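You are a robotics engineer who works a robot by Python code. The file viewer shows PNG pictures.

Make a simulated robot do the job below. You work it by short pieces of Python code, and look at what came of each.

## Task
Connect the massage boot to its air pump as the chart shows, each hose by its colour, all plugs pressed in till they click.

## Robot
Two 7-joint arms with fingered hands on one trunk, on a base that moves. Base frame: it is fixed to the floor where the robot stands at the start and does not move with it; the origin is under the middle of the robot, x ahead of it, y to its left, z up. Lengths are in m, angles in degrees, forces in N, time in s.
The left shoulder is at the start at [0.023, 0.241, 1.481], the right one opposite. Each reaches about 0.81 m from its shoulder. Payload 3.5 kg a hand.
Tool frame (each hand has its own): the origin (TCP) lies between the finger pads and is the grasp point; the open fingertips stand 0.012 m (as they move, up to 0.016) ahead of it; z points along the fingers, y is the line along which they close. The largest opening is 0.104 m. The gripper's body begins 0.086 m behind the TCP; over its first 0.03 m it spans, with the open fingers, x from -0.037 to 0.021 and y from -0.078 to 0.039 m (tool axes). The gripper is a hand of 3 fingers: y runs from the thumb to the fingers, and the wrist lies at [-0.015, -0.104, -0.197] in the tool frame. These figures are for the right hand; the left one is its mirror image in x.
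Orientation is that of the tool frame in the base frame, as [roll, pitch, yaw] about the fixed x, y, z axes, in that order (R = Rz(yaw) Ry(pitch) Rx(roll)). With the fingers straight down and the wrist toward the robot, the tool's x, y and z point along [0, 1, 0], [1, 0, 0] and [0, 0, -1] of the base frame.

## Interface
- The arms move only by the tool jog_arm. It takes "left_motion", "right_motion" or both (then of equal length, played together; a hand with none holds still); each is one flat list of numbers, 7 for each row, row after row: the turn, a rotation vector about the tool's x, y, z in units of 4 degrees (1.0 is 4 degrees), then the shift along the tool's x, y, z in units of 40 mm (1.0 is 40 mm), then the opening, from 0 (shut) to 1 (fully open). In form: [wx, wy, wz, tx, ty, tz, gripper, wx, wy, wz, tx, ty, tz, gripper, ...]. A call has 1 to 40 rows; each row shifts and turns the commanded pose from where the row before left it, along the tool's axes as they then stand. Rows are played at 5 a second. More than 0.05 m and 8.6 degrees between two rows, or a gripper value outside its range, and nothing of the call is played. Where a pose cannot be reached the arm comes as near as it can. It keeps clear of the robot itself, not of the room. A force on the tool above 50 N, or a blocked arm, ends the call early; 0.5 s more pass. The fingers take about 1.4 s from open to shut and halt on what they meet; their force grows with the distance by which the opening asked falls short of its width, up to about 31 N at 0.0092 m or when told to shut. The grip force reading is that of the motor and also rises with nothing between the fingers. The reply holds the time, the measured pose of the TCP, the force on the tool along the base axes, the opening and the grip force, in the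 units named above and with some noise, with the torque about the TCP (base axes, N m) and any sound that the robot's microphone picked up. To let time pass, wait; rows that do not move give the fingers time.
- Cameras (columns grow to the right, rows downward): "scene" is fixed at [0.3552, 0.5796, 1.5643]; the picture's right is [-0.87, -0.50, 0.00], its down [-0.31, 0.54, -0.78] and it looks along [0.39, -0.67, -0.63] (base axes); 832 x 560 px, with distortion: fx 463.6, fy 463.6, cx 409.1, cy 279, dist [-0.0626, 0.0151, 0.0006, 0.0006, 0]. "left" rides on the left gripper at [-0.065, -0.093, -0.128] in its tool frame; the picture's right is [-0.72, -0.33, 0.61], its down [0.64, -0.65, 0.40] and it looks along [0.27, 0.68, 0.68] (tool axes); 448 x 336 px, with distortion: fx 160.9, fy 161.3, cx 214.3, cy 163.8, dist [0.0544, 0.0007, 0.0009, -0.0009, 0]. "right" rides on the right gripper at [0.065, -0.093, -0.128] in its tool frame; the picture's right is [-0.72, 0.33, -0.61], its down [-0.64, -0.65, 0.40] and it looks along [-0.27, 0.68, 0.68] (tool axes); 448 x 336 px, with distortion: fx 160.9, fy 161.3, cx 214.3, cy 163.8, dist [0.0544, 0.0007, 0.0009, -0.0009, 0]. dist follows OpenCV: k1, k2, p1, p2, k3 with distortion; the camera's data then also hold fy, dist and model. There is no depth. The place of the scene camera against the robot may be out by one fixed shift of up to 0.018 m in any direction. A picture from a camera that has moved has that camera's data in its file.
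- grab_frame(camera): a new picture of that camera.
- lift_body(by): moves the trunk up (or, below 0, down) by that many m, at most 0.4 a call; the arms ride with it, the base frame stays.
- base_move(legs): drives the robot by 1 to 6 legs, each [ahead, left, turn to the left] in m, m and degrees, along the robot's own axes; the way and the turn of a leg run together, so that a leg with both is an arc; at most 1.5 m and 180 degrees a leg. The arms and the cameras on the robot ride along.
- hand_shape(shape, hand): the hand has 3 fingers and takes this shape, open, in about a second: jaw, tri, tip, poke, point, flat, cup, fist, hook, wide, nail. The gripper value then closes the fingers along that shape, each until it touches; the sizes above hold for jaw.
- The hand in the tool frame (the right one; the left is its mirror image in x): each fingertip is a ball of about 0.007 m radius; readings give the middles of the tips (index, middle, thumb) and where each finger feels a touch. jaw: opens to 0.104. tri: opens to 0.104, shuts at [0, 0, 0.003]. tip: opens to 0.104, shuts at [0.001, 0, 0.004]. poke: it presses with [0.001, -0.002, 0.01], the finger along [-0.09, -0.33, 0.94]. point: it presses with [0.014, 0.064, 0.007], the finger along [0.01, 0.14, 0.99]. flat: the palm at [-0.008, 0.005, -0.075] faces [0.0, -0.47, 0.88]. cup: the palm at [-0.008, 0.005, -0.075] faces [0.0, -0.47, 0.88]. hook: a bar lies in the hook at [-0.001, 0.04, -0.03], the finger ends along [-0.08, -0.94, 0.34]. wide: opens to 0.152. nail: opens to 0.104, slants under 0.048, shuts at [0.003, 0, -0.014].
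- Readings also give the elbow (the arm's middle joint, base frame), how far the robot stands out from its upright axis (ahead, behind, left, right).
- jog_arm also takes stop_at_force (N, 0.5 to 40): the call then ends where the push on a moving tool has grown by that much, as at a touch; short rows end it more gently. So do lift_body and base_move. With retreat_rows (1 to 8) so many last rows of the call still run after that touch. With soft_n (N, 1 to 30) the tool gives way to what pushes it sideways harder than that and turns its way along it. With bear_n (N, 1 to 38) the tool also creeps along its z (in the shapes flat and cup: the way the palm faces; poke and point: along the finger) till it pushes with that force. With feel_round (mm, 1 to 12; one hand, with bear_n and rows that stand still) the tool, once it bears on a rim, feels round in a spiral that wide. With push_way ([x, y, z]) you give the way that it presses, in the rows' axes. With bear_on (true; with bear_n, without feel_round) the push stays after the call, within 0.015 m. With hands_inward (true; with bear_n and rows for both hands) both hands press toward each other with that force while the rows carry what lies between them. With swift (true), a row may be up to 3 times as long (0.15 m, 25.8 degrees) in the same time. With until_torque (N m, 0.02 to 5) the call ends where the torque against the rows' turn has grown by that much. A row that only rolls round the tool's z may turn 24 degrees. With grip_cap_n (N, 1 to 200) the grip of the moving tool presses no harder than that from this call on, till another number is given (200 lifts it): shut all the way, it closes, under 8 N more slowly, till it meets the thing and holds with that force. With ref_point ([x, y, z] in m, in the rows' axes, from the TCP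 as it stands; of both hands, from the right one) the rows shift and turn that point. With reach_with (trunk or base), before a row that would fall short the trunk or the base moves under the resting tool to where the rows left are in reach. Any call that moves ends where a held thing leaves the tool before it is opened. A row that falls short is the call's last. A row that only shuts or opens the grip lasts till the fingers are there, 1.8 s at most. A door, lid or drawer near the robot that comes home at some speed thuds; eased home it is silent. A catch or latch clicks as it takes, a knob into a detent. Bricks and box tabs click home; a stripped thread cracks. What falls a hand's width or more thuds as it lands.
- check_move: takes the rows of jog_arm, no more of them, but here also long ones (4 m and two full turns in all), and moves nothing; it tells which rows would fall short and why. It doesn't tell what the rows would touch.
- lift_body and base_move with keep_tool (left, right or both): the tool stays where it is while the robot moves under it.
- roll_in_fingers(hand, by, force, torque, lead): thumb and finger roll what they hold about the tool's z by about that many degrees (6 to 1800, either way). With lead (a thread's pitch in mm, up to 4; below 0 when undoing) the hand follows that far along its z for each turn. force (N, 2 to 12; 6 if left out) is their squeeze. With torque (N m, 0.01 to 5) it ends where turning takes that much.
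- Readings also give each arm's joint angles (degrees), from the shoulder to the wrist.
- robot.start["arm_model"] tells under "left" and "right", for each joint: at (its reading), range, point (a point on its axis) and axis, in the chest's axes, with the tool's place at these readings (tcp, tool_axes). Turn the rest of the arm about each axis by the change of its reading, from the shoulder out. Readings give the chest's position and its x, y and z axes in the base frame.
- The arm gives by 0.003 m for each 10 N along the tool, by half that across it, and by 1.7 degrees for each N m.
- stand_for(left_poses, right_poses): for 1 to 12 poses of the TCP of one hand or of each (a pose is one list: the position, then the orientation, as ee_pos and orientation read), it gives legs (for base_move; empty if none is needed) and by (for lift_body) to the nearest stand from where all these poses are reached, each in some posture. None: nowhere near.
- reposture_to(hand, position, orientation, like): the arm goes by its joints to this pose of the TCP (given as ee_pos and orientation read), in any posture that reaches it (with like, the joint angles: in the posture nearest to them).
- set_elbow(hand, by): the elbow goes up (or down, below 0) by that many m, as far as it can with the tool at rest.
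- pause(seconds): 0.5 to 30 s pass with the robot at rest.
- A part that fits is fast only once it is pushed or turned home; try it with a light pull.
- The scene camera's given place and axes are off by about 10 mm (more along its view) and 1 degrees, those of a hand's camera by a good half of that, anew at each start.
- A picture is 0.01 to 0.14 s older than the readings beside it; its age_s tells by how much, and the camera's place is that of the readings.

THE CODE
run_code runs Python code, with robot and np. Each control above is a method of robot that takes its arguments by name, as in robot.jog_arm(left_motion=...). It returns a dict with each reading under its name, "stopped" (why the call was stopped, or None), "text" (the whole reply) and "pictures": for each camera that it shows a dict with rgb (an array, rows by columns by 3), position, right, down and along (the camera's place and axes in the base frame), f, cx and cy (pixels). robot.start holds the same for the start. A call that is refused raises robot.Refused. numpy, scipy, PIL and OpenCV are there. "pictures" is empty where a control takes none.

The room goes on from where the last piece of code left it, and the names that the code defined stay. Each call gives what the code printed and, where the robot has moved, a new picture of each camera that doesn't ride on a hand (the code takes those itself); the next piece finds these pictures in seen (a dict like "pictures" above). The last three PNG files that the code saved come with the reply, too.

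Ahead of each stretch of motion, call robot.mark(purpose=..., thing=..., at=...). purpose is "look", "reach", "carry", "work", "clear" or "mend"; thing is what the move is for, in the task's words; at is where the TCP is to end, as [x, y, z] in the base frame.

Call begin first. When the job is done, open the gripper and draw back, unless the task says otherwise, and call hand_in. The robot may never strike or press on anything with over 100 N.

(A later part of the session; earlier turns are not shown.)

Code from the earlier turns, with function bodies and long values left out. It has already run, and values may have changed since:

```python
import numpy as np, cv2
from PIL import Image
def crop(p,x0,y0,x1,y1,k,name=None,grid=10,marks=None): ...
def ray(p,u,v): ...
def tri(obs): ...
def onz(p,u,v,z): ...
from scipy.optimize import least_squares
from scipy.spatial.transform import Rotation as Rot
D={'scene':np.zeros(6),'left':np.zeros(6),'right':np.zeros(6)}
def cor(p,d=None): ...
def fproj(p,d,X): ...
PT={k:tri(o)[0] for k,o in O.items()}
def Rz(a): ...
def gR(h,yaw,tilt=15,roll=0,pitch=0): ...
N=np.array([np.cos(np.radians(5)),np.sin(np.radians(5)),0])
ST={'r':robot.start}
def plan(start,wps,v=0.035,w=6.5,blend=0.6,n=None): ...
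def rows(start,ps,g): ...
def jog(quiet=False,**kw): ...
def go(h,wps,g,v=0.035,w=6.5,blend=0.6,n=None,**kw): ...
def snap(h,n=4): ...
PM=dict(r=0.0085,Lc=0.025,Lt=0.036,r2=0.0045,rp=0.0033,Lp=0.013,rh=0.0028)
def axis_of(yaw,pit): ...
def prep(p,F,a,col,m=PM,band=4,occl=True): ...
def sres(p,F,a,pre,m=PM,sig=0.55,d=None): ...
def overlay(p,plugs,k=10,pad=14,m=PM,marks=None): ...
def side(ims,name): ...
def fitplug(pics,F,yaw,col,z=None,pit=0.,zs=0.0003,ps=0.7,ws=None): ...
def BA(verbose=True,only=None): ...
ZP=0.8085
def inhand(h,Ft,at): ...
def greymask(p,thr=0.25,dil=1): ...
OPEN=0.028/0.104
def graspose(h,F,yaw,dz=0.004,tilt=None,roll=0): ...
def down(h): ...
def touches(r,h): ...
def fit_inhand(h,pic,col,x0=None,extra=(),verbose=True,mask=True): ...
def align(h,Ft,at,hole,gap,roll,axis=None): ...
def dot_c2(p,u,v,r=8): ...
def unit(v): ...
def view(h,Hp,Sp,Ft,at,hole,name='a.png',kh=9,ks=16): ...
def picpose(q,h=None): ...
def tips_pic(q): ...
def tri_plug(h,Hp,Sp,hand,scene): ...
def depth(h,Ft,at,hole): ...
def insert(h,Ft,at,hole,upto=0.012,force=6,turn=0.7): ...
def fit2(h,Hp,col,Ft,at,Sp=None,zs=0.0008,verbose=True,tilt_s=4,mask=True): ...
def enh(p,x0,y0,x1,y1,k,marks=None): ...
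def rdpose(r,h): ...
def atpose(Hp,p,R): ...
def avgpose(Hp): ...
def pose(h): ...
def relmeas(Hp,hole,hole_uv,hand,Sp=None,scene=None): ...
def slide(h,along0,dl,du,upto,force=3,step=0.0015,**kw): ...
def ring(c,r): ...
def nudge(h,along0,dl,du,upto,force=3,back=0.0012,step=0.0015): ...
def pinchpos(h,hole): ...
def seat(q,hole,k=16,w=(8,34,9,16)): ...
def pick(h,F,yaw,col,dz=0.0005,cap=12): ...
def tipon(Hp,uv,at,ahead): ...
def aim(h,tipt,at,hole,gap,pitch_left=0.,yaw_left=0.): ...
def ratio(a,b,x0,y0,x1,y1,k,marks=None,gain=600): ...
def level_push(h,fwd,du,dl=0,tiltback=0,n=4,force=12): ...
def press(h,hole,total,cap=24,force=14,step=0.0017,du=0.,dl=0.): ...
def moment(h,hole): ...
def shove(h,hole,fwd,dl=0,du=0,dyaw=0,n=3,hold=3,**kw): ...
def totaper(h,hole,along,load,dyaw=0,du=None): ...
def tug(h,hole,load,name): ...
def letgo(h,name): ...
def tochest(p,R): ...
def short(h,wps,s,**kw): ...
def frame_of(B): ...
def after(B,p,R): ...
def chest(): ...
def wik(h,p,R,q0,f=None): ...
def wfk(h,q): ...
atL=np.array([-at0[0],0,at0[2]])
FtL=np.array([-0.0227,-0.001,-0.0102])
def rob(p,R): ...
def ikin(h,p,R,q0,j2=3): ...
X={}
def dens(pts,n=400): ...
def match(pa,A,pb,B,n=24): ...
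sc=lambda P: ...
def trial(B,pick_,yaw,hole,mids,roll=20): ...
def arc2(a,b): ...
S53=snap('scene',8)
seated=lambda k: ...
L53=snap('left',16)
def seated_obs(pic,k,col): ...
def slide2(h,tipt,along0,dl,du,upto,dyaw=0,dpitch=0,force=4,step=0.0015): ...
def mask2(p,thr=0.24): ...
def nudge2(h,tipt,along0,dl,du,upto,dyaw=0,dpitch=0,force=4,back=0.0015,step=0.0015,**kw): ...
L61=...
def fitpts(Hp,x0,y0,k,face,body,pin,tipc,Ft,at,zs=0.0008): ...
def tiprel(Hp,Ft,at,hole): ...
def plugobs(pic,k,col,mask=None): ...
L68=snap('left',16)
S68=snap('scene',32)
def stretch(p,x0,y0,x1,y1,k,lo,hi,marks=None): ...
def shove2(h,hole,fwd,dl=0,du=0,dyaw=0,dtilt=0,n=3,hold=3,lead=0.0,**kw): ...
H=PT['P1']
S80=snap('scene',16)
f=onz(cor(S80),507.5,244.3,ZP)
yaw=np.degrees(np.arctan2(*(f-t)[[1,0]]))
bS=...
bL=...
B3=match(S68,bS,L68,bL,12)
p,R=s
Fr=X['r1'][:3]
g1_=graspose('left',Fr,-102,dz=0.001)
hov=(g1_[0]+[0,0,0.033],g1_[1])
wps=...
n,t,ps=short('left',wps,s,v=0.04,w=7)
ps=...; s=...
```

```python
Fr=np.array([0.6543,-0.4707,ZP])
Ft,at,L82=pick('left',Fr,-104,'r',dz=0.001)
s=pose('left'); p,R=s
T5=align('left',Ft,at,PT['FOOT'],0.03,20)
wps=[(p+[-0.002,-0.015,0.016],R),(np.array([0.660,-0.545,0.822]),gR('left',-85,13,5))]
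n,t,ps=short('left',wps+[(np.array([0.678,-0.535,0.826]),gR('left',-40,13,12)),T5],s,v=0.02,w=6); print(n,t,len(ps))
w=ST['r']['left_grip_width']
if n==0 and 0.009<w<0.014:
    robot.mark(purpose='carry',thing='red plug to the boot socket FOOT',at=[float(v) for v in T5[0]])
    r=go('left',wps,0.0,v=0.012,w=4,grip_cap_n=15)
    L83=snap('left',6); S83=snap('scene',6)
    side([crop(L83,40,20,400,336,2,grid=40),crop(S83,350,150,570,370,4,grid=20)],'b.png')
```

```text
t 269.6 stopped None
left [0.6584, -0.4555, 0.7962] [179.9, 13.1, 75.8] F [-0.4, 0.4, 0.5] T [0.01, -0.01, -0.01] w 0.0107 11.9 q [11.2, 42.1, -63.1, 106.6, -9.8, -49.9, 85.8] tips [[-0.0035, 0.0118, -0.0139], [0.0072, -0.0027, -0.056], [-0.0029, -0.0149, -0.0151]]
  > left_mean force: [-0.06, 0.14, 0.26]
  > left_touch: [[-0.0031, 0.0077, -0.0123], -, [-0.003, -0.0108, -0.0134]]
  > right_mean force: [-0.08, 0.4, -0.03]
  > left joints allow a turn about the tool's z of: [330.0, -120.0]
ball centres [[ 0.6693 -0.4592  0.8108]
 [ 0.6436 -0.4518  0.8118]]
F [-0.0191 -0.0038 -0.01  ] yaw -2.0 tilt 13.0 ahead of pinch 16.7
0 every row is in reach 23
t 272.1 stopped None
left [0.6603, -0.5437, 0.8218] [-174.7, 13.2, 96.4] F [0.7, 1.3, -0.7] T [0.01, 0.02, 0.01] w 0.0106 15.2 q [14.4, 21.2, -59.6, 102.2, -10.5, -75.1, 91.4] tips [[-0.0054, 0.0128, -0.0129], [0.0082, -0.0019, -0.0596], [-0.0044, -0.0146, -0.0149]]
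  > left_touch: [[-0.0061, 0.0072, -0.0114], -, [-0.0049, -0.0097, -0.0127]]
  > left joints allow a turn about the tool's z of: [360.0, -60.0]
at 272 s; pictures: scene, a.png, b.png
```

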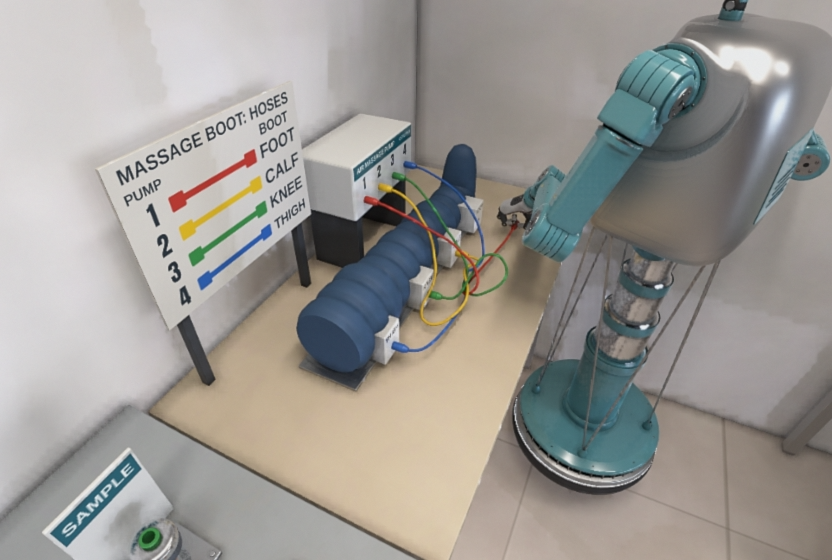

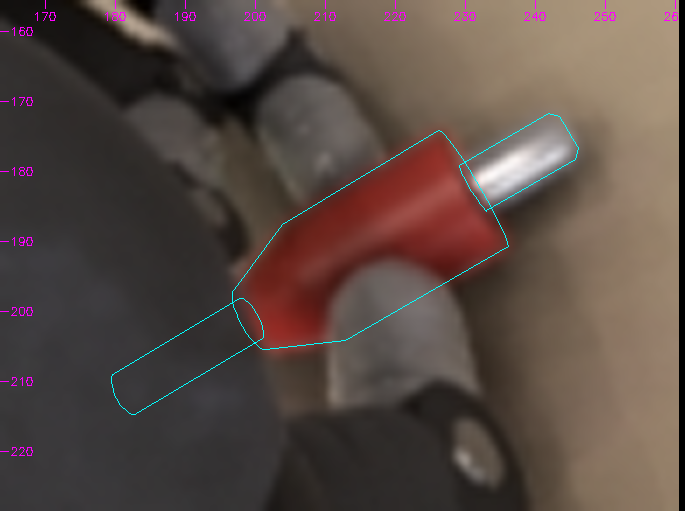

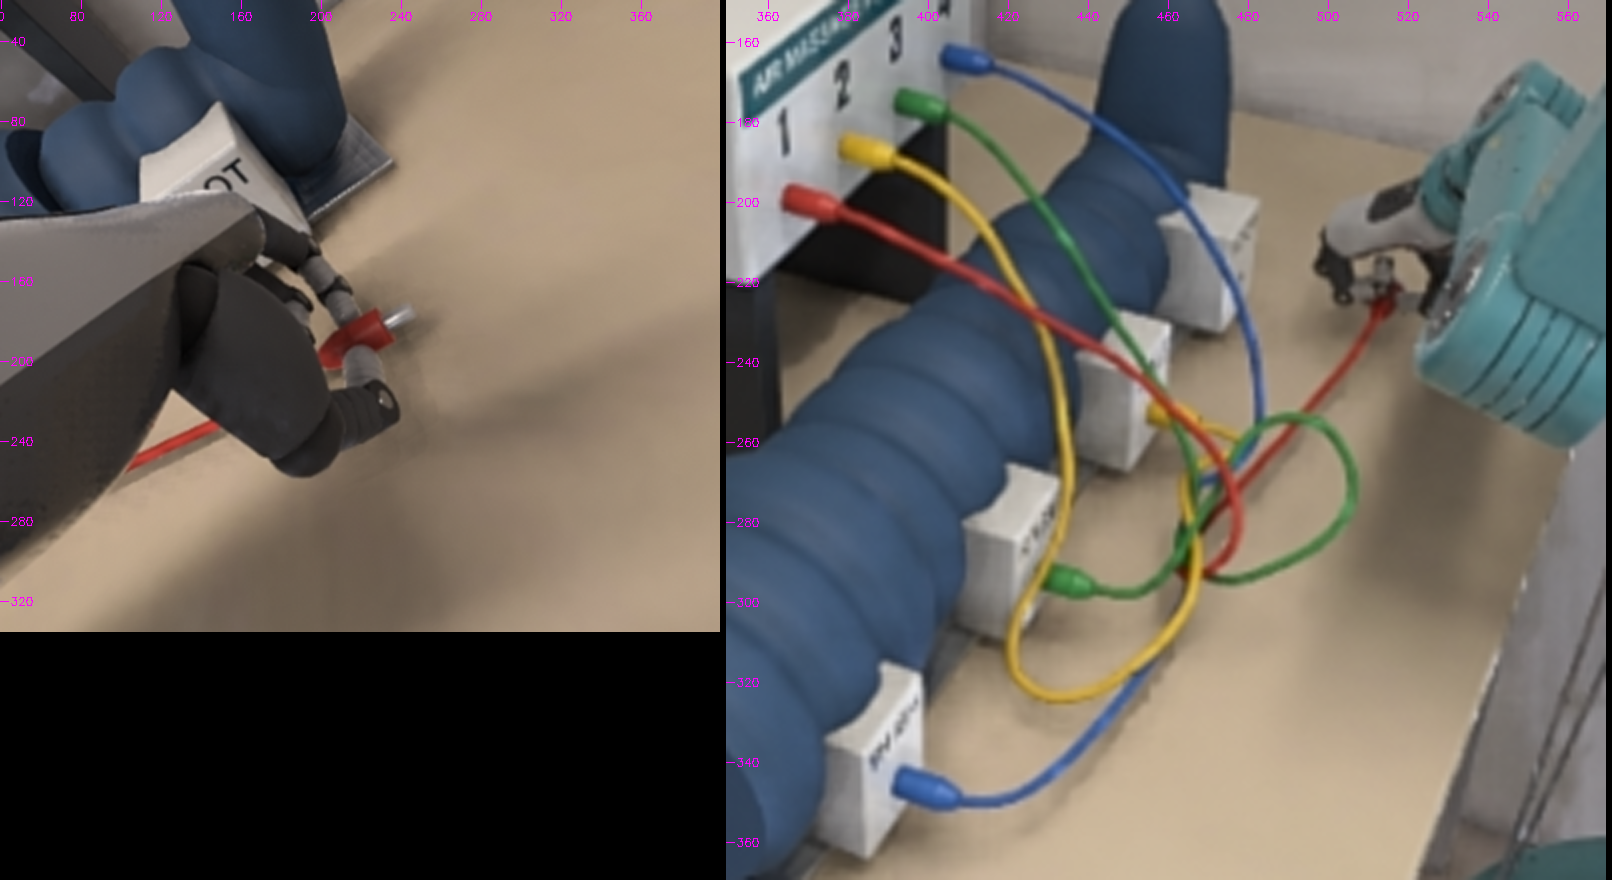

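```python
top,e=tri([(cor(S53),(461,147)),(cor(L53),(156,25))]); print('toe top',top,e)
# toe's sides: scene and left-camera outlines
def plane_pt(p,a,b):
    o,d1=ray(cor(p),*a); _,d2=ray(cor(p),*b); n=np.cross(d1,d2); return o,n/np.linalg.norm(n)
edges=[(S53,(446.5,160),(443.5,180)),(S53,(475.5,160),(475.5,190)),(L53,(143.5,38),(166,100)),(L53,(182,42),(214,112)),(L61,(142,0),(166,63)),(L61,(209,0),(233,90))]
PL=[plane_pt(*e_) for e_ in edges]
def f(x):
    A=np.array([x[0],x[1],0.92]); B=np.array([x[2],x[3],1.0])
    return np.array([[abs((A-o)@n)-x[4],abs((B-o)@n)-x[5]] for o,n in PL]).ravel()
so=least_squares(f,[0.86,-0.59,0.86,-0.59,0.04,0.035]); print(so.x,np.round(so.fun*1e3,1))
for roll in (12,20):
    T6=align('left',Ft,at,PT['FOOT'],-0.02,roll); R6=Rz(5)@T6[1]
    for nm,v in (('cam',[-0.065,-0.093,-0.128]),('rod',[-0.04,-0.095,-0.14])):
        c=T6[0]+R6@v; fz=(c[2]-0.92)/0.08; ax=so.x[:2]+(so.x[2:4]-so.x[:2])*fz; print(roll,nm,c,'gap to toe',np.linalg.norm(c[:2]-ax)-(so.x[4]+(so.x[5]-so.x[4])*fz))
```

```text
toe top [ 0.868  -0.5921  1.0058] [array([ 0.2, -1. ]), array([0.6, 2.5])]
[ 0.8576 -0.5741  0.865  -0.5907  0.0402  0.0323] [ 5.3  6.2  6.5  7.1 -3.2 -7.1 -3.8 -5.4 -2.6  0.5 -2.3 -1.3]
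12 cam [ 0.796  -0.5597  0.9815] gap to toe 0.038526734880958736
12 rod [ 0.7697 -0.5659  0.9881] gap to toe 0.06338097822999605
20 cam [ 0.7923 -0.5398  0.9886] gap to toe 0.05316767622064949
20 rod [ 0.7659 -0.5451  0.9953] gap to toe 0.07560405693129058
at 272 s; pictures: none, as the robot has not moved
```

```python
S=snap('scene'); L=snap('left')
Image.fromarray(np.clip(S['rgb'],0,255).astype(np.uint8)).resize((1664,1120),Image.BICUBIC).save('a.png')
crop(L,0,0,448,336,3,'b.png',grid=20)
print(ST['r']['text'])
```

```text
clock: 272.1
left_ee_pos: [0.6603, -0.5437, 0.8218]
left_orientation: [-174.7, 13.2, 96.4]
left_contact_force: [0.7, 1.3, -0.7]
left_ft_torque: [0.01, 0.02, 0.01]
left_grip_width: 0.0106
left_grasp_force: 15.2
left_shape: nail
left_fingertips: [[-0.0054, 0.0128, -0.0129], [0.0082, -0.0019, -0.0596], [-0.0044, -0.0146, -0.0149]]
left_touch: [[-0.0061, 0.0072, -0.0114], -, [-0.0049, -0.0097, -0.0127]]
left_joint angles: [14.4, 21.2, -59.6, 102.2, -10.5, -75.1, 91.4]
left_elbow: [0.4964, -0.2245, 1.0478]
right_ee_pos: [0.3968, -0.7777, 0.8696]
right_orientation: [-170.1, 0.0, 62.3]
right_contact_force: [-0.6, 0.3, -0.2]
right_ft_torque: [-0.01, 0.0, 0.02]
right_grip_width: 0.029
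right_grasp_force: 0.1
right_shape: nail
right_fingertips: [[0.0022, 0.0219, -0.0131], [-0.0072, -0.0031, -0.0467], [0.0023, -0.0218, -0.014]]
right_joint angles: [-42.3, 20.8, -11.9, 138.5, -10.0, -67.6, 36.4]
right_elbow: [0.05, -0.7851, 1.1101]
left joints allow a turn about the tool's z of: [360.0, -60.0]
trunk travel left (down, up): [-0.424, 0.33]
robot x, y, heading: [0.2937, -0.4973, -17.5]
stands out: [0.42, 0.24, 0.395, 0.406]
chest position: [0.3099, -0.5067, 1.3297]
chest axes: [[0.952, -0.3019, -0.0496], [0.3023, 0.9532, -0.0001], [0.0473, -0.0149, 0.9988]]
at 272 s; pictures: a.png, b.png
```

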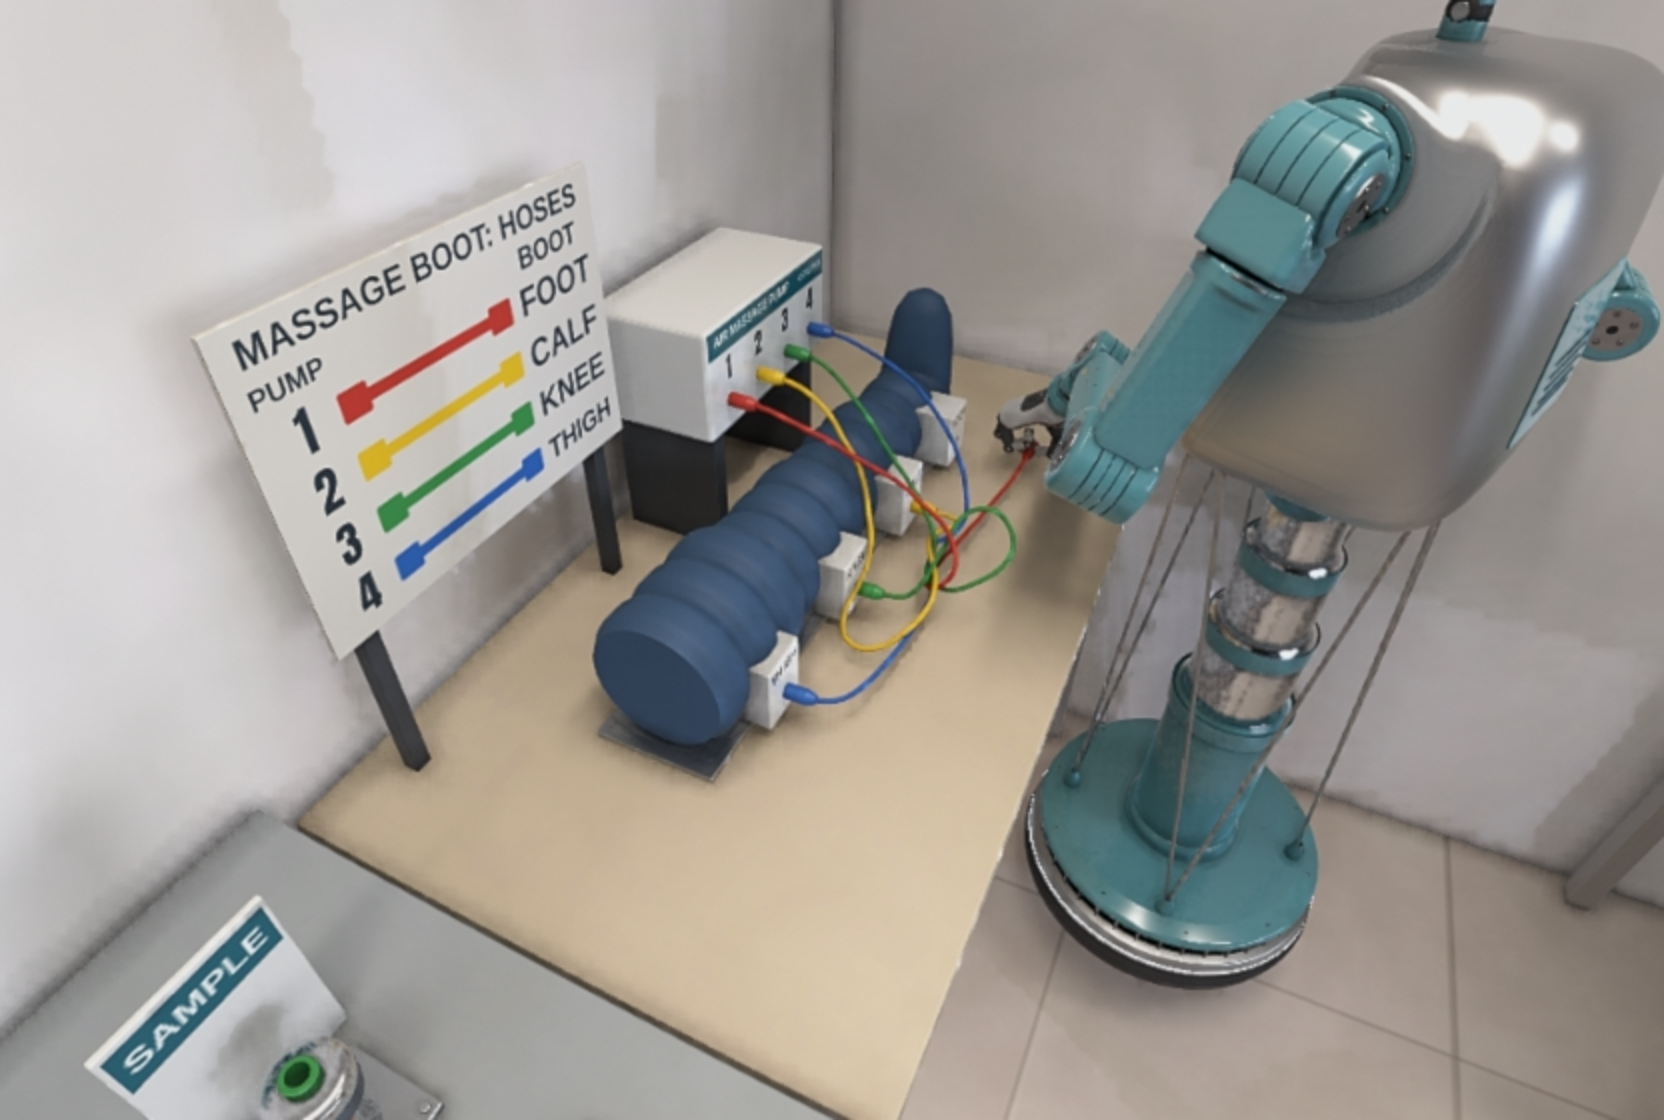

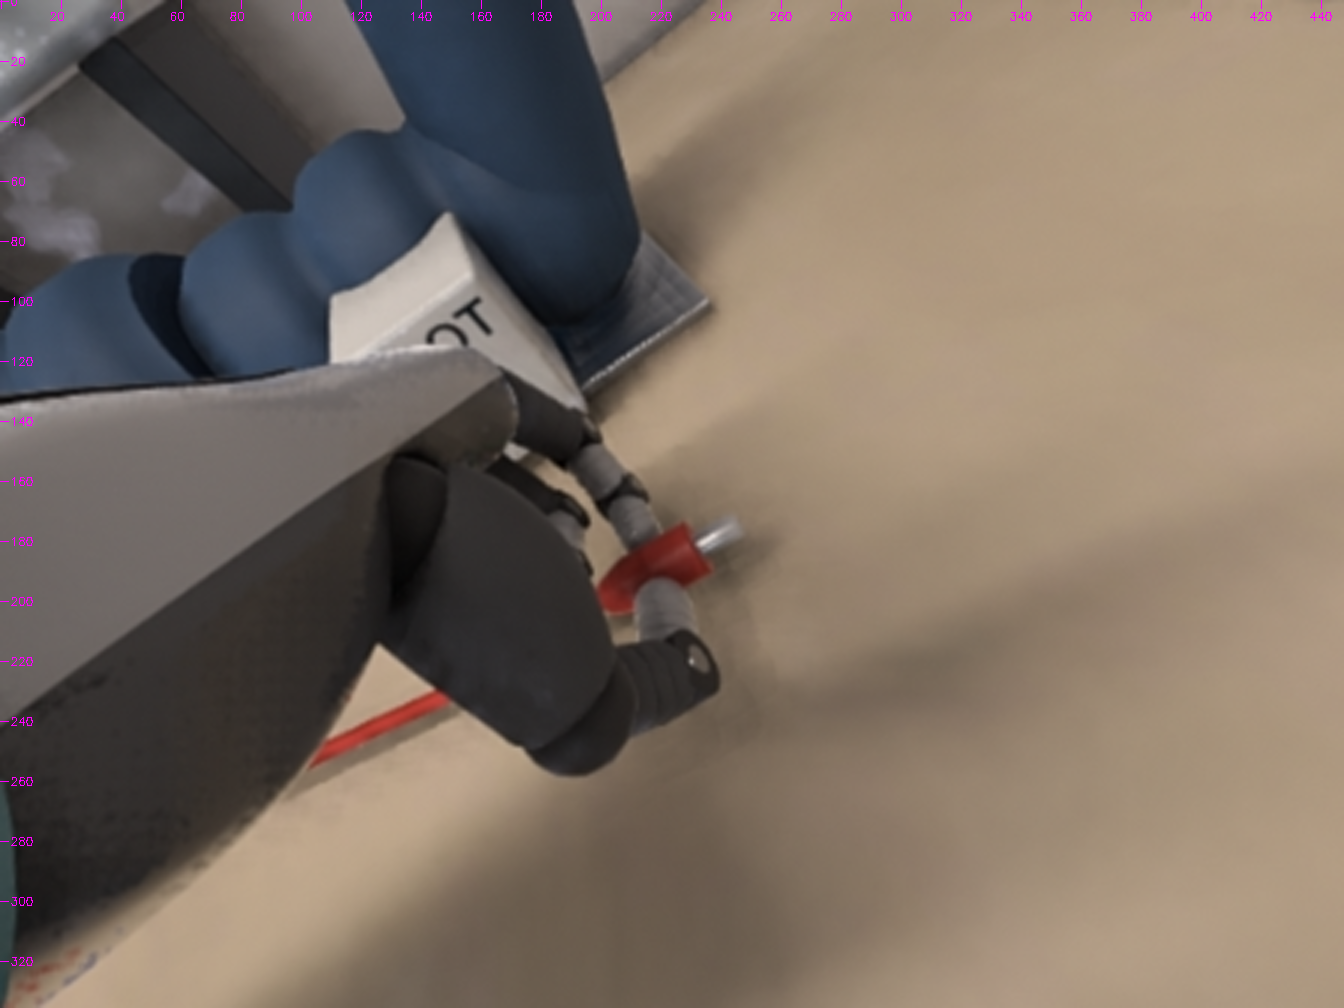

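```python
h='left'; H=PT['FOOT']; s=pose(h); print(s[0])
g=align(h,Ft,at,H,0.025,20); print(g[0],Rot.from_matrix(g[1]).as_euler('xyz',degrees=True))
wps=[(np.array([0.668,-0.548,0.824]),gR(h,-55,13,10)),(np.array([0.68,-0.527,0.826]),gR(h,-18,13,17)),g]
n,t,ps=short(h,wps,s,v=0.02,w=6.5); print(n,t,len(ps))
for p,R in ps[::2]:
    print(np.round(p,3),'tip',np.round(p+R@(Ft+at*PM['Lp']),3),'tail',np.round(p+R@(Ft-at*PM['Lt']),3),'wrist',np.round(p+R@np.array([0.015,-0.104,-0.197]),3))
Image.fromarray(crop(S,400,170,580,350,6)).save('a.png')
```

```text
[ 0.6605 -0.5434  0.8208]
[ 0.7037 -0.5122  0.8262] [-159.58     11.5544 -168.6775]
0 every row is in reach 17
[ 0.661 -0.544  0.821] tip [ 0.662 -0.574  0.835] tail [ 0.658 -0.526  0.835] wrist [ 0.569 -0.494  1.018]
[ 0.664 -0.545  0.822] tip [ 0.67  -0.575  0.837] tail [ 0.657 -0.529  0.836] wrist [ 0.569 -0.511  1.022]
[ 0.667 -0.547  0.823] tip [ 0.68  -0.574  0.838] tail [ 0.658 -0.532  0.838] wrist [ 0.574 -0.531  1.026]
[ 0.67  -0.544  0.824] tip [ 0.689 -0.568  0.839] tail [ 0.658 -0.531  0.839] wrist [ 0.582 -0.543  1.029]
[ 0.674 -0.537  0.825] tip [ 0.698 -0.556  0.84 ] tail [ 0.66  -0.526  0.839] wrist [ 0.591 -0.547  1.032]
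[ 0.678 -0.53   0.826] tip [ 0.706 -0.543  0.84 ] tail [ 0.662 -0.522  0.84 ] wrist [ 0.604 -0.55   1.035]
[ 0.686 -0.523  0.826] tip [ 0.716 -0.529  0.841] tail [ 0.669 -0.518  0.84 ] wrist [ 0.62  -0.552  1.037]
[ 0.698 -0.516  0.826] tip [ 0.728 -0.515  0.841] tail [ 0.68  -0.514  0.84 ] wrist [ 0.641 -0.552  1.039]
[ 0.704 -0.512  0.826] tip [ 0.734 -0.508  0.841] tail [ 0.686 -0.512  0.841] wrist [ 0.652 -0.552  1.04 ]
at 272 s; pictures: scene, a.png
```

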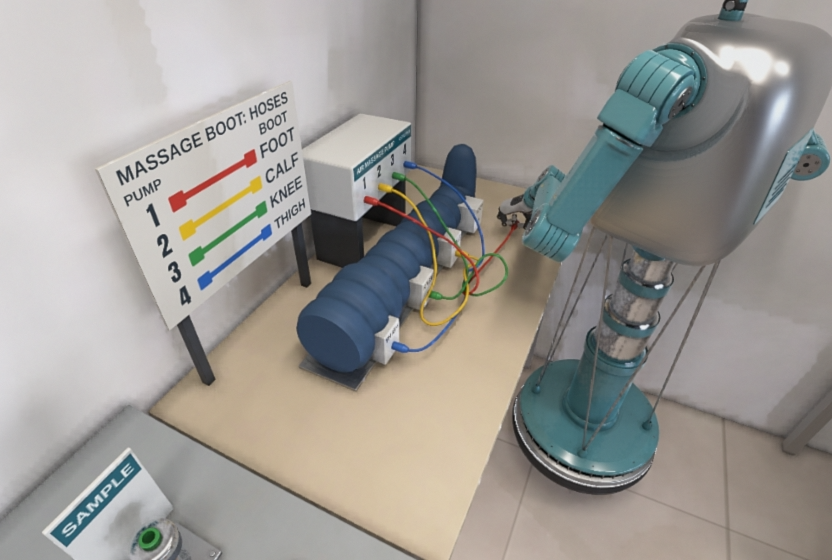

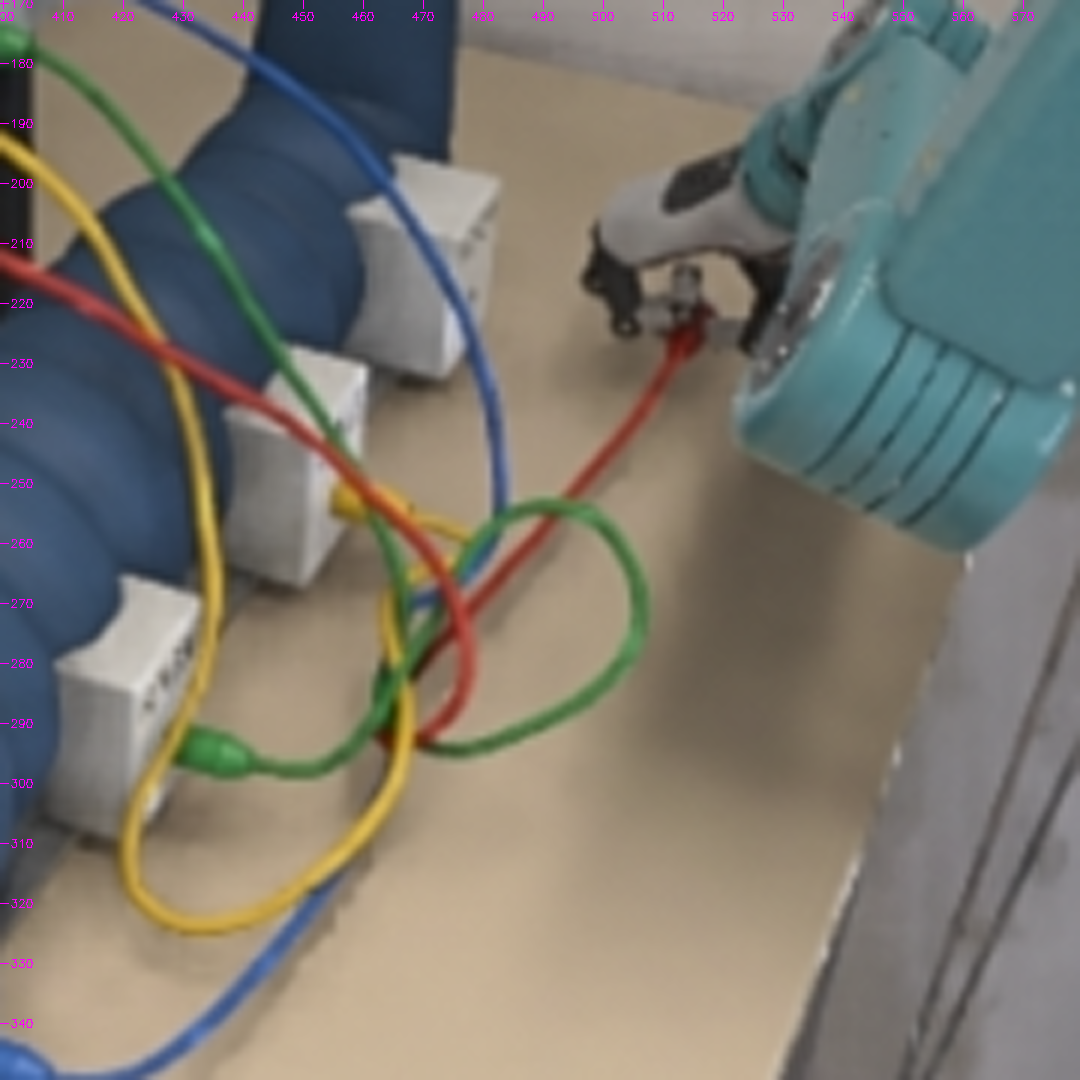

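```python
robot.mark(purpose='carry',thing='red plug to the FOOT socket',at=[float(v) for v in g[0]])
r=jog(left_motion=rows(s,ps,0.0))
L=snap('left'); S=snap('scene')
crop(L,130,100,300,260,6,'b.png',marks=[fproj(atpose(L,*avgpose(L)),D['left'],H)])
Image.fromarray(crop(S,400,170,580,350,6)).save('a.png')
Ft2,at2=fit2('left',L,'r',Ft,at,tilt_s=3); tiprel(L,Ft2,at2,H)
p,R=picpose(L); Image.fromarray(overlay(L,[(p+R@Ft2,R@at2)],k=12)).save('c.png')
```

```text
t 276.0 stopped None
left [0.7019, -0.5144, 0.8276] [-159.8, 11.7, -169.0] F [0.1, 1.6, 0.4] T [-0.01, 0.03, -0.07] w 0.0103 14.9 q [15.6, -1.6, -34.8, 84.6, -12.3, -105.6, 151.9] tips [[-0.0035, 0.0125, -0.0134], [0.0082, -0.0019, -0.0596], [-0.0045, -0.0143, -0.0148]]
  > left_touch: [[-0.0032, 0.0087, -0.0125], -, [-0.0037, -0.0098, -0.0128]]
  > left joints allow a turn about the tool's z of: [360.0, -20.0]
F [-0.0194 -0.0042 -0.0094] yaw -6.0 tilt 13.0 ahead of pinch 16.5
tip along,left,up [-26.2751  -3.6557   0.8858] axis yaw 1.0 pitch 1.4
at 277 s; pictures: scene, b.png, a.png, c.png
```

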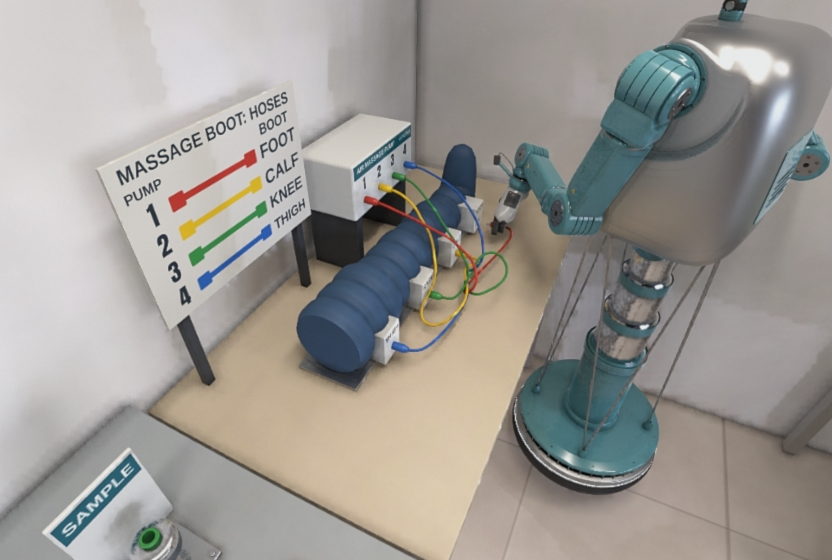

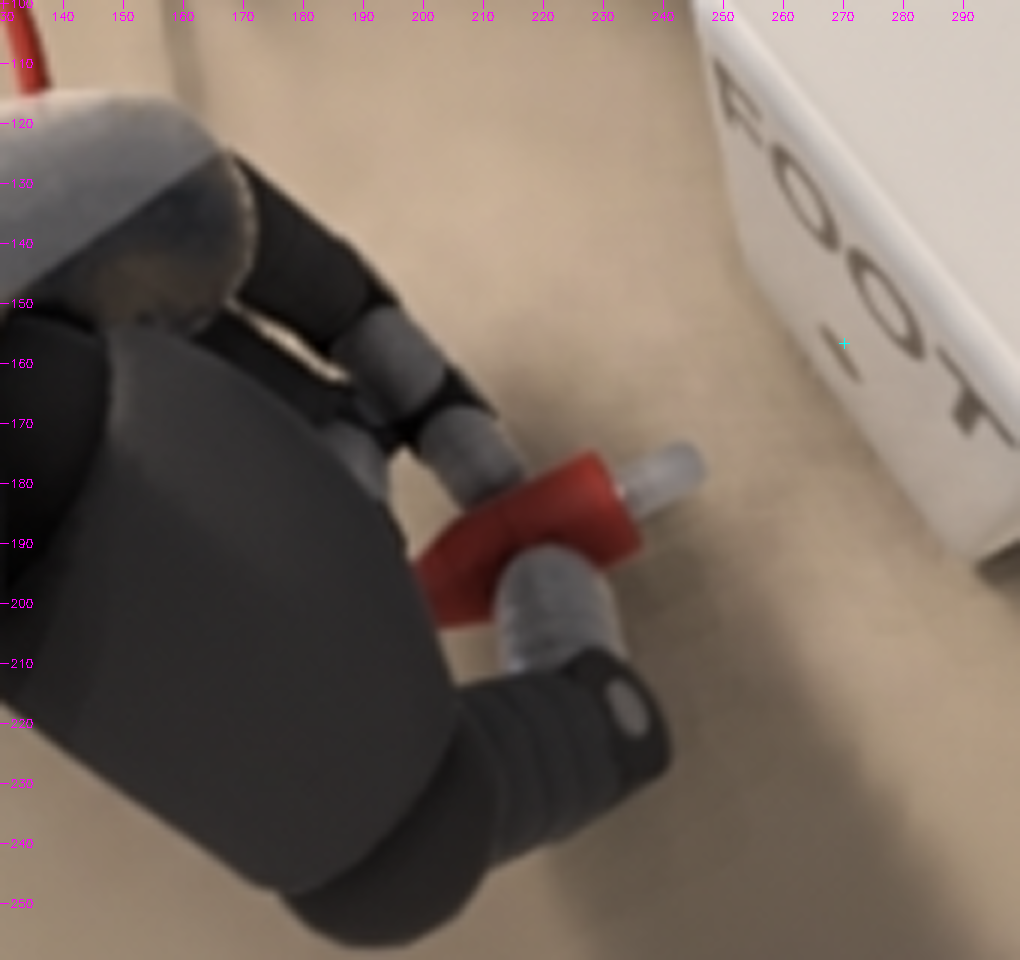

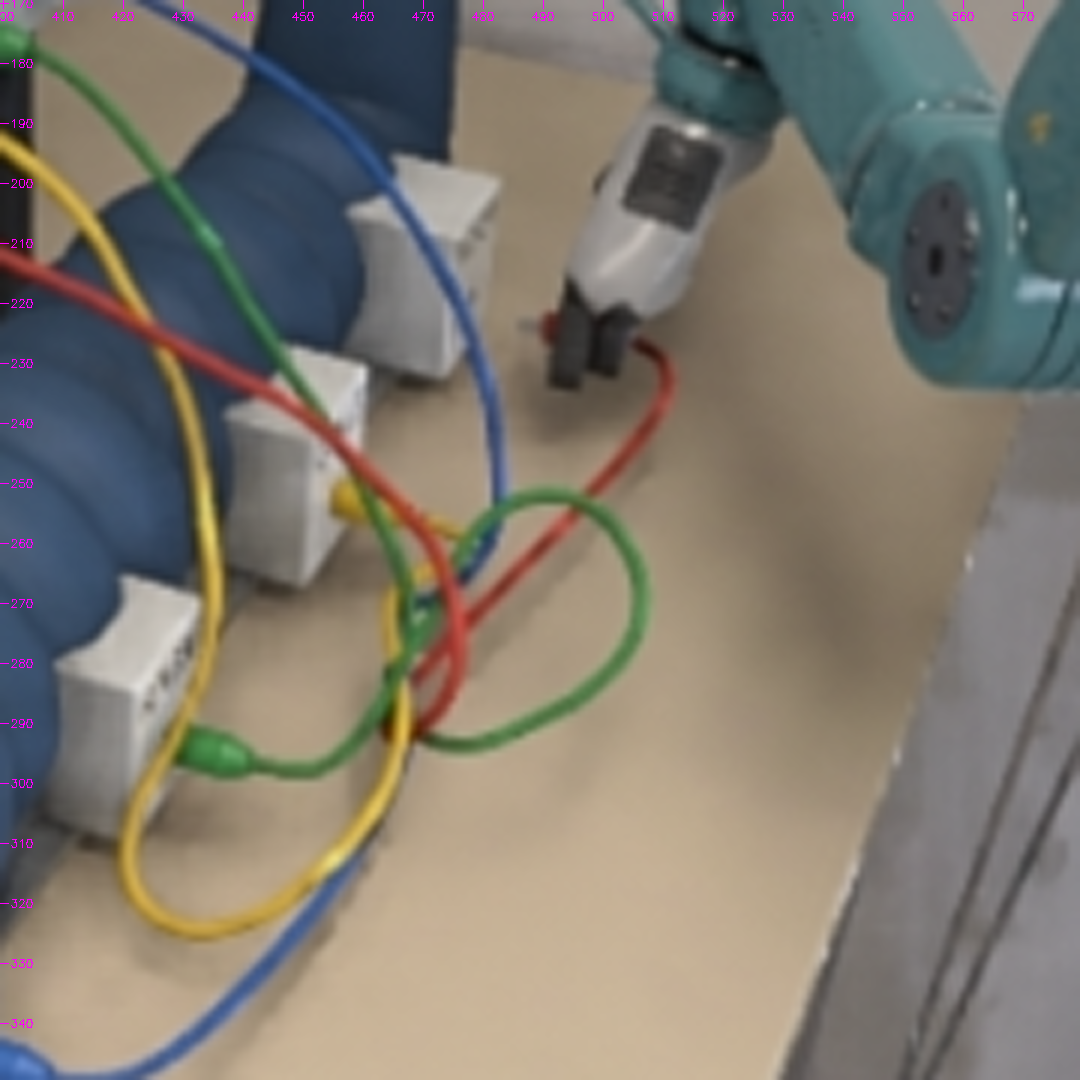

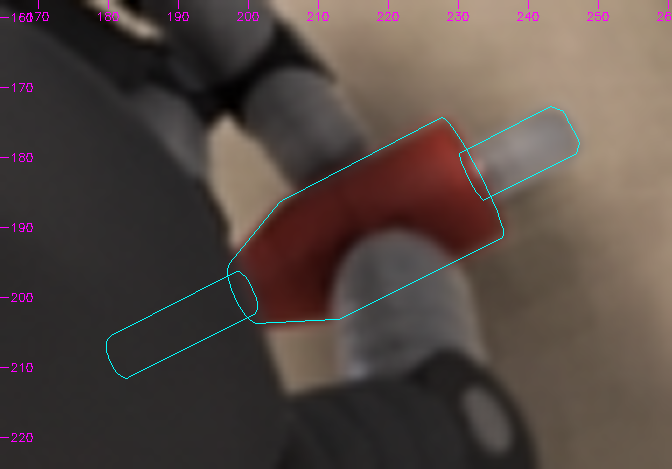

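```python
L=snap('left',8); S=snap('scene',8)
q=atpose(L,*avgpose(L))
kn=PT['KNEE']
cs=[H+(PT[k]-kn) for k in ('kneeTL','kneeBL','kneeTR')]; cs.append(cs[2]+cs[1]-cs[0])
print([np.round(fproj(q,D['left'],c),1) for c in cs],fproj(q,D['left'],H))
crop(L,230,70,350,210,8,'b.png',marks=[fproj(q,D['left'],c) for c in cs+[H]])
p,R=avgpose(L); tp=p+R@(Ft2+at2*PM['Lp'])
im=crop(S,455,190,515,240,18,grid=5,marks=[fproj(S,D['scene'],c) for c in cs+[H,tp,p+R@Ft2]]); Image.fromarray(im).save('a.png')
print(fproj(S,D['scene'],tp),fproj(S,D['scene'],H))
crop(L,255,145,285,172,30,'c.png',grid=5)
```

```text
[array([246.7,  93.3]), array([255.2, 140.8]), array([312.3, 173.3]), array([292.1, 191.7])] [270.4178 156.7385]
[487.3493 220.3494] [478.2028 219.0362]
at 277 s; pictures: b.png, a.png, c.png
```

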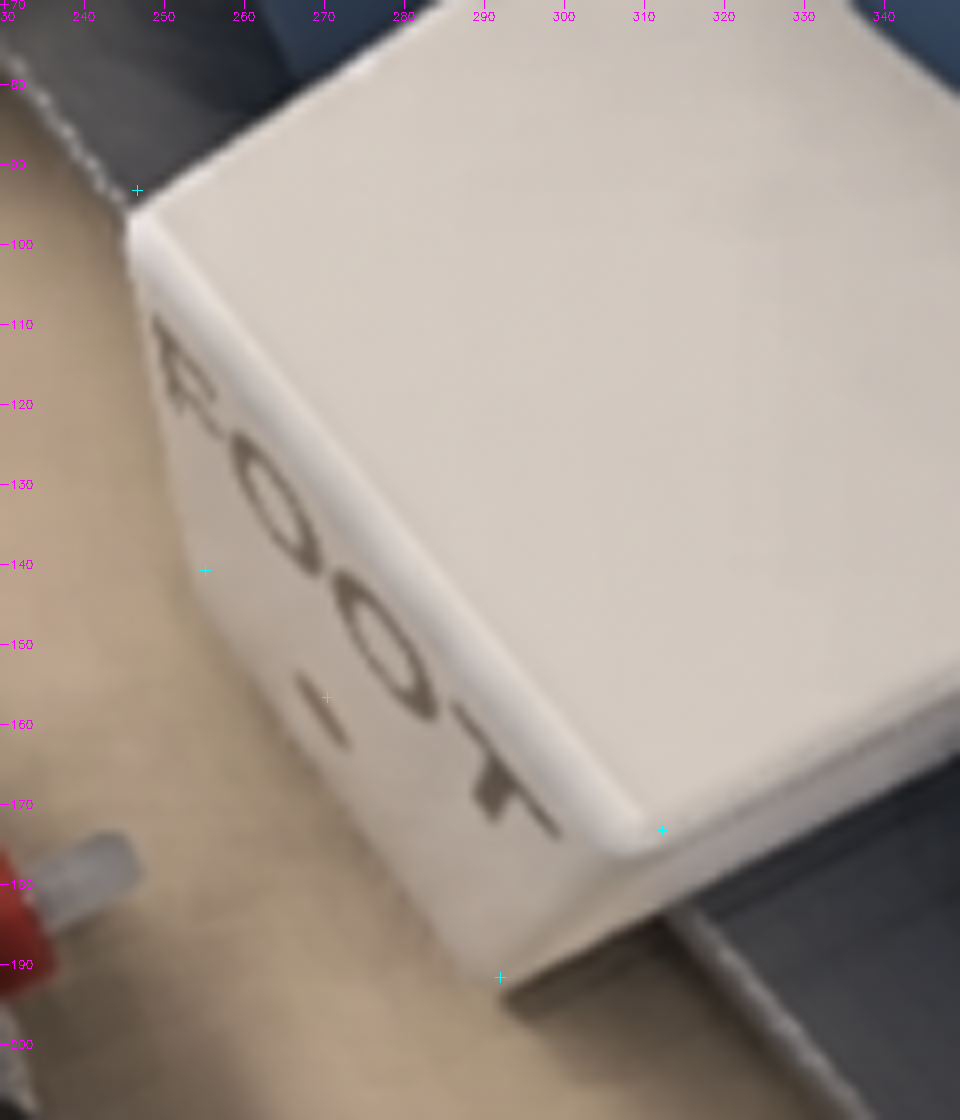

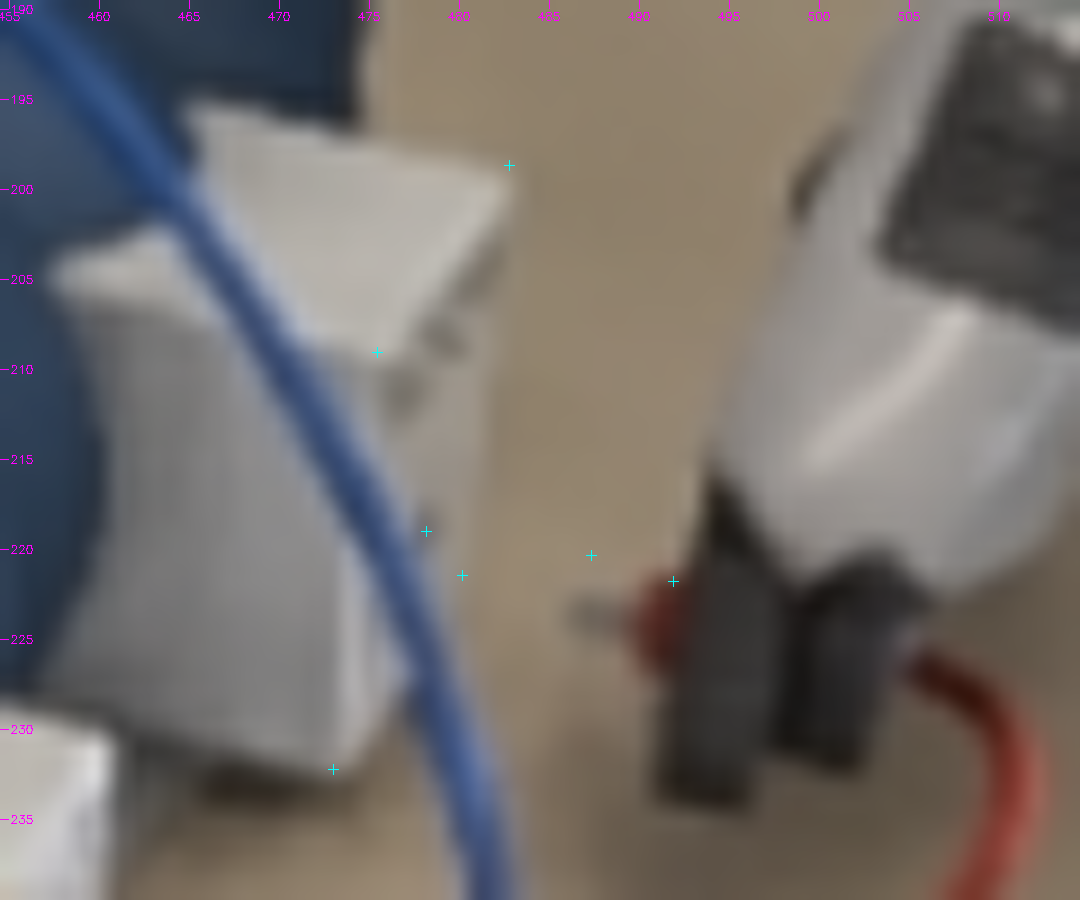

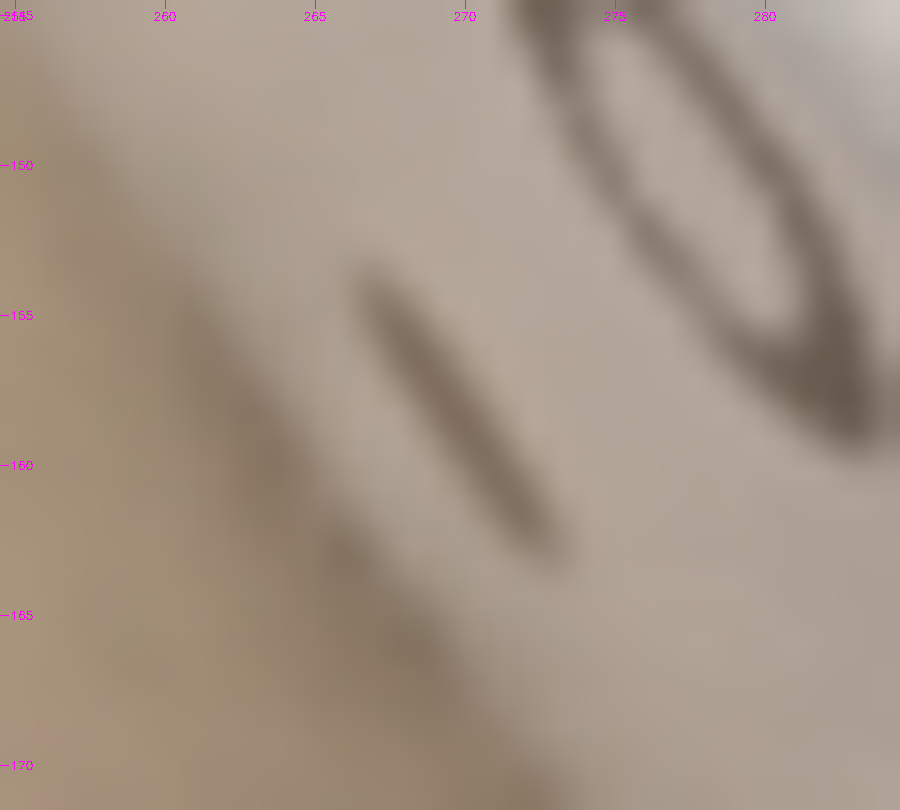

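```python
p,R=avgpose(L)
print('cam',q['position'],q['along'])
print('old tip/tail',fproj(S,D['scene'],np.array([0.662,-0.574,0.835])),fproj(S,D['scene'],np.array([0.658,-0.526,0.835])))
T=np.array(L['st']['left_fingertips'])
for t in T: print('tip',np.round(p+R@t,4),fproj(S,D['scene'],p+R@t),fproj(q,D['left'],p+R@t))
print('tail',fproj(S,D['scene'],p+R@(Ft2-at2*0.034)),fproj(S,D['scene'],p+R@(Ft2-at2*0.05)))
tipuv=fproj(q,D['left'],tp); fuv=fproj(q,D['left'],p+R@Ft2); print(tipuv,fuv)
relmeas(L,H,(269.8,158.5),[tipuv,fuv],S,[(486.1,223.4),(490.2,224.2)])
print('cam in scene',fproj(S,D['scene'],q['position']))
Image.fromarray(crop(S,470,130,550,240,10,grid=5,marks=[fproj(S,D['scene'],c) for c in [q['position']]+[p+R@t for t in T]+[p+R@np.array([0.015,-0.104,-0.197])]])).save('a.png')
print(D)
```

```text
cam [ 0.7421 -0.5496  0.9897] [-0.162   0.383  -0.9094]
old tip/tail [518.0736 219.1763] [513.4883 227.3159]
tip [ 0.7008 -0.4979  0.8358] [495.7016 227.4124] [210.5221 178.7498]
tip [ 0.6795 -0.4995  0.8808] [505.085  215.6414] [165.7107 181.783 ]
tip [ 0.7043 -0.5223  0.8464] [498.2732 219.9234] [220.2594 200.0968]
tail [503.0639 225.3118] [508.3886 226.9962]
[245.9461 175.5015] [231.833  182.6537]
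pose shift [1.1161 1.046  0.4635]
along,left,up [-25.1177  -0.3208  -8.0128] tool [-0.0313 -0.0003  0.0016] [array([0.1, 0. ]), array([ 0.2, -0.2])]
along,left,up [-39.8134   0.2227  -6.3934] tool [-0.0173  0.0001 -0.0034] [array([0.5, 0. ]), array([ 1., -1.])]
pinch [-55.1962   1.4202   1.0675]
cam in scene [495.5688 166.979 ]
{'scene': array([ 0.0054,  0.0057,  0.0066, -0.0104, -0.0072, -0.0104]), 'left': array([-0.0042,  0.0021,  0.0095, -0.0041,  0.0025,  0.0079]), 'right': array([ 0.0056, -0.0018, -0.0059, -0.0136,  0.    ,  0.0153])}
at 277 s; pictures: a.png
```

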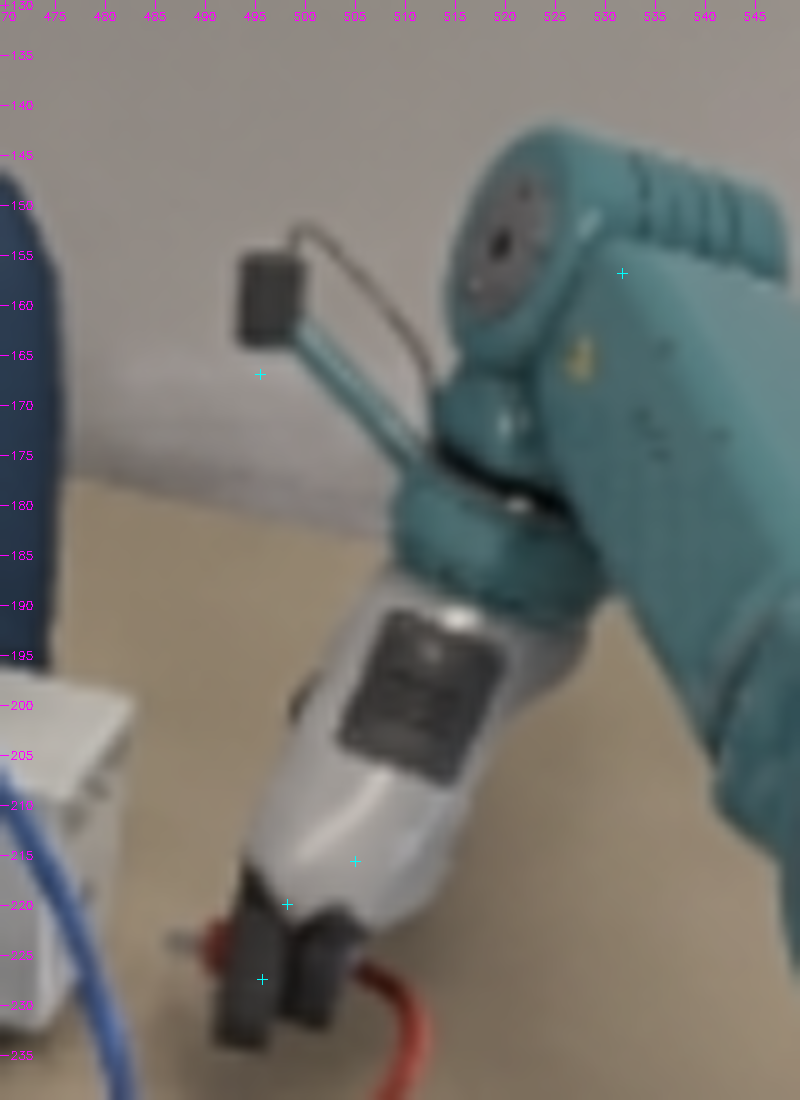

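```python
L=snap('left',16); S=snap('scene',16)
c=crop(L,192,165,256,213,18,grid=5).astype(float); Image.fromarray(np.clip((c/255)**0.7*255*1.1,0,255).astype(np.uint8)).save('b.png')
c=crop(S,474,210,516,240,26,grid=5).astype(float); Image.fromarray(np.clip((c-20)*1.7,0,255).astype(np.uint8)).save('a.png')
for ts in (3,10,30):
    F_,a_=fit2('left',L,'r',Ft2,at2,tilt_s=ts,zs=0.002); tiprel(L,F_,a_,H)
print(L['st']['left_touch'],L['st']['left_fingertips'])
```

```text
F [-0.0192 -0.0041 -0.0086] yaw -6.8 tilt 13.0 ahead of pinch 16.5
tip along,left,up [-26.3508  -3.9209   0.09  ] axis yaw 0.2 pitch 1.8
F [-0.0192 -0.0042 -0.0087] yaw -7.2 tilt 12.3 ahead of pinch 16.4
tip along,left,up [-26.404   -4.0054   0.4655] axis yaw 0.1 pitch 2.5
F [-0.019  -0.0049 -0.01  ] yaw -9.8 tilt 8.3 ahead of pinch 16.1
tip along,left,up [-26.8942  -4.5943   2.9523] axis yaw -1.1 pitch 7.1
[[-0.0032, 0.0087, -0.0125], None, [-0.0037, -0.0098, -0.0128]] [[-0.0035, 0.0125, -0.0134], [0.0082, -0.0019, -0.0596], [-0.0045, -0.0143, -0.0148]]
at 277 s; pictures: b.png, a.png
```

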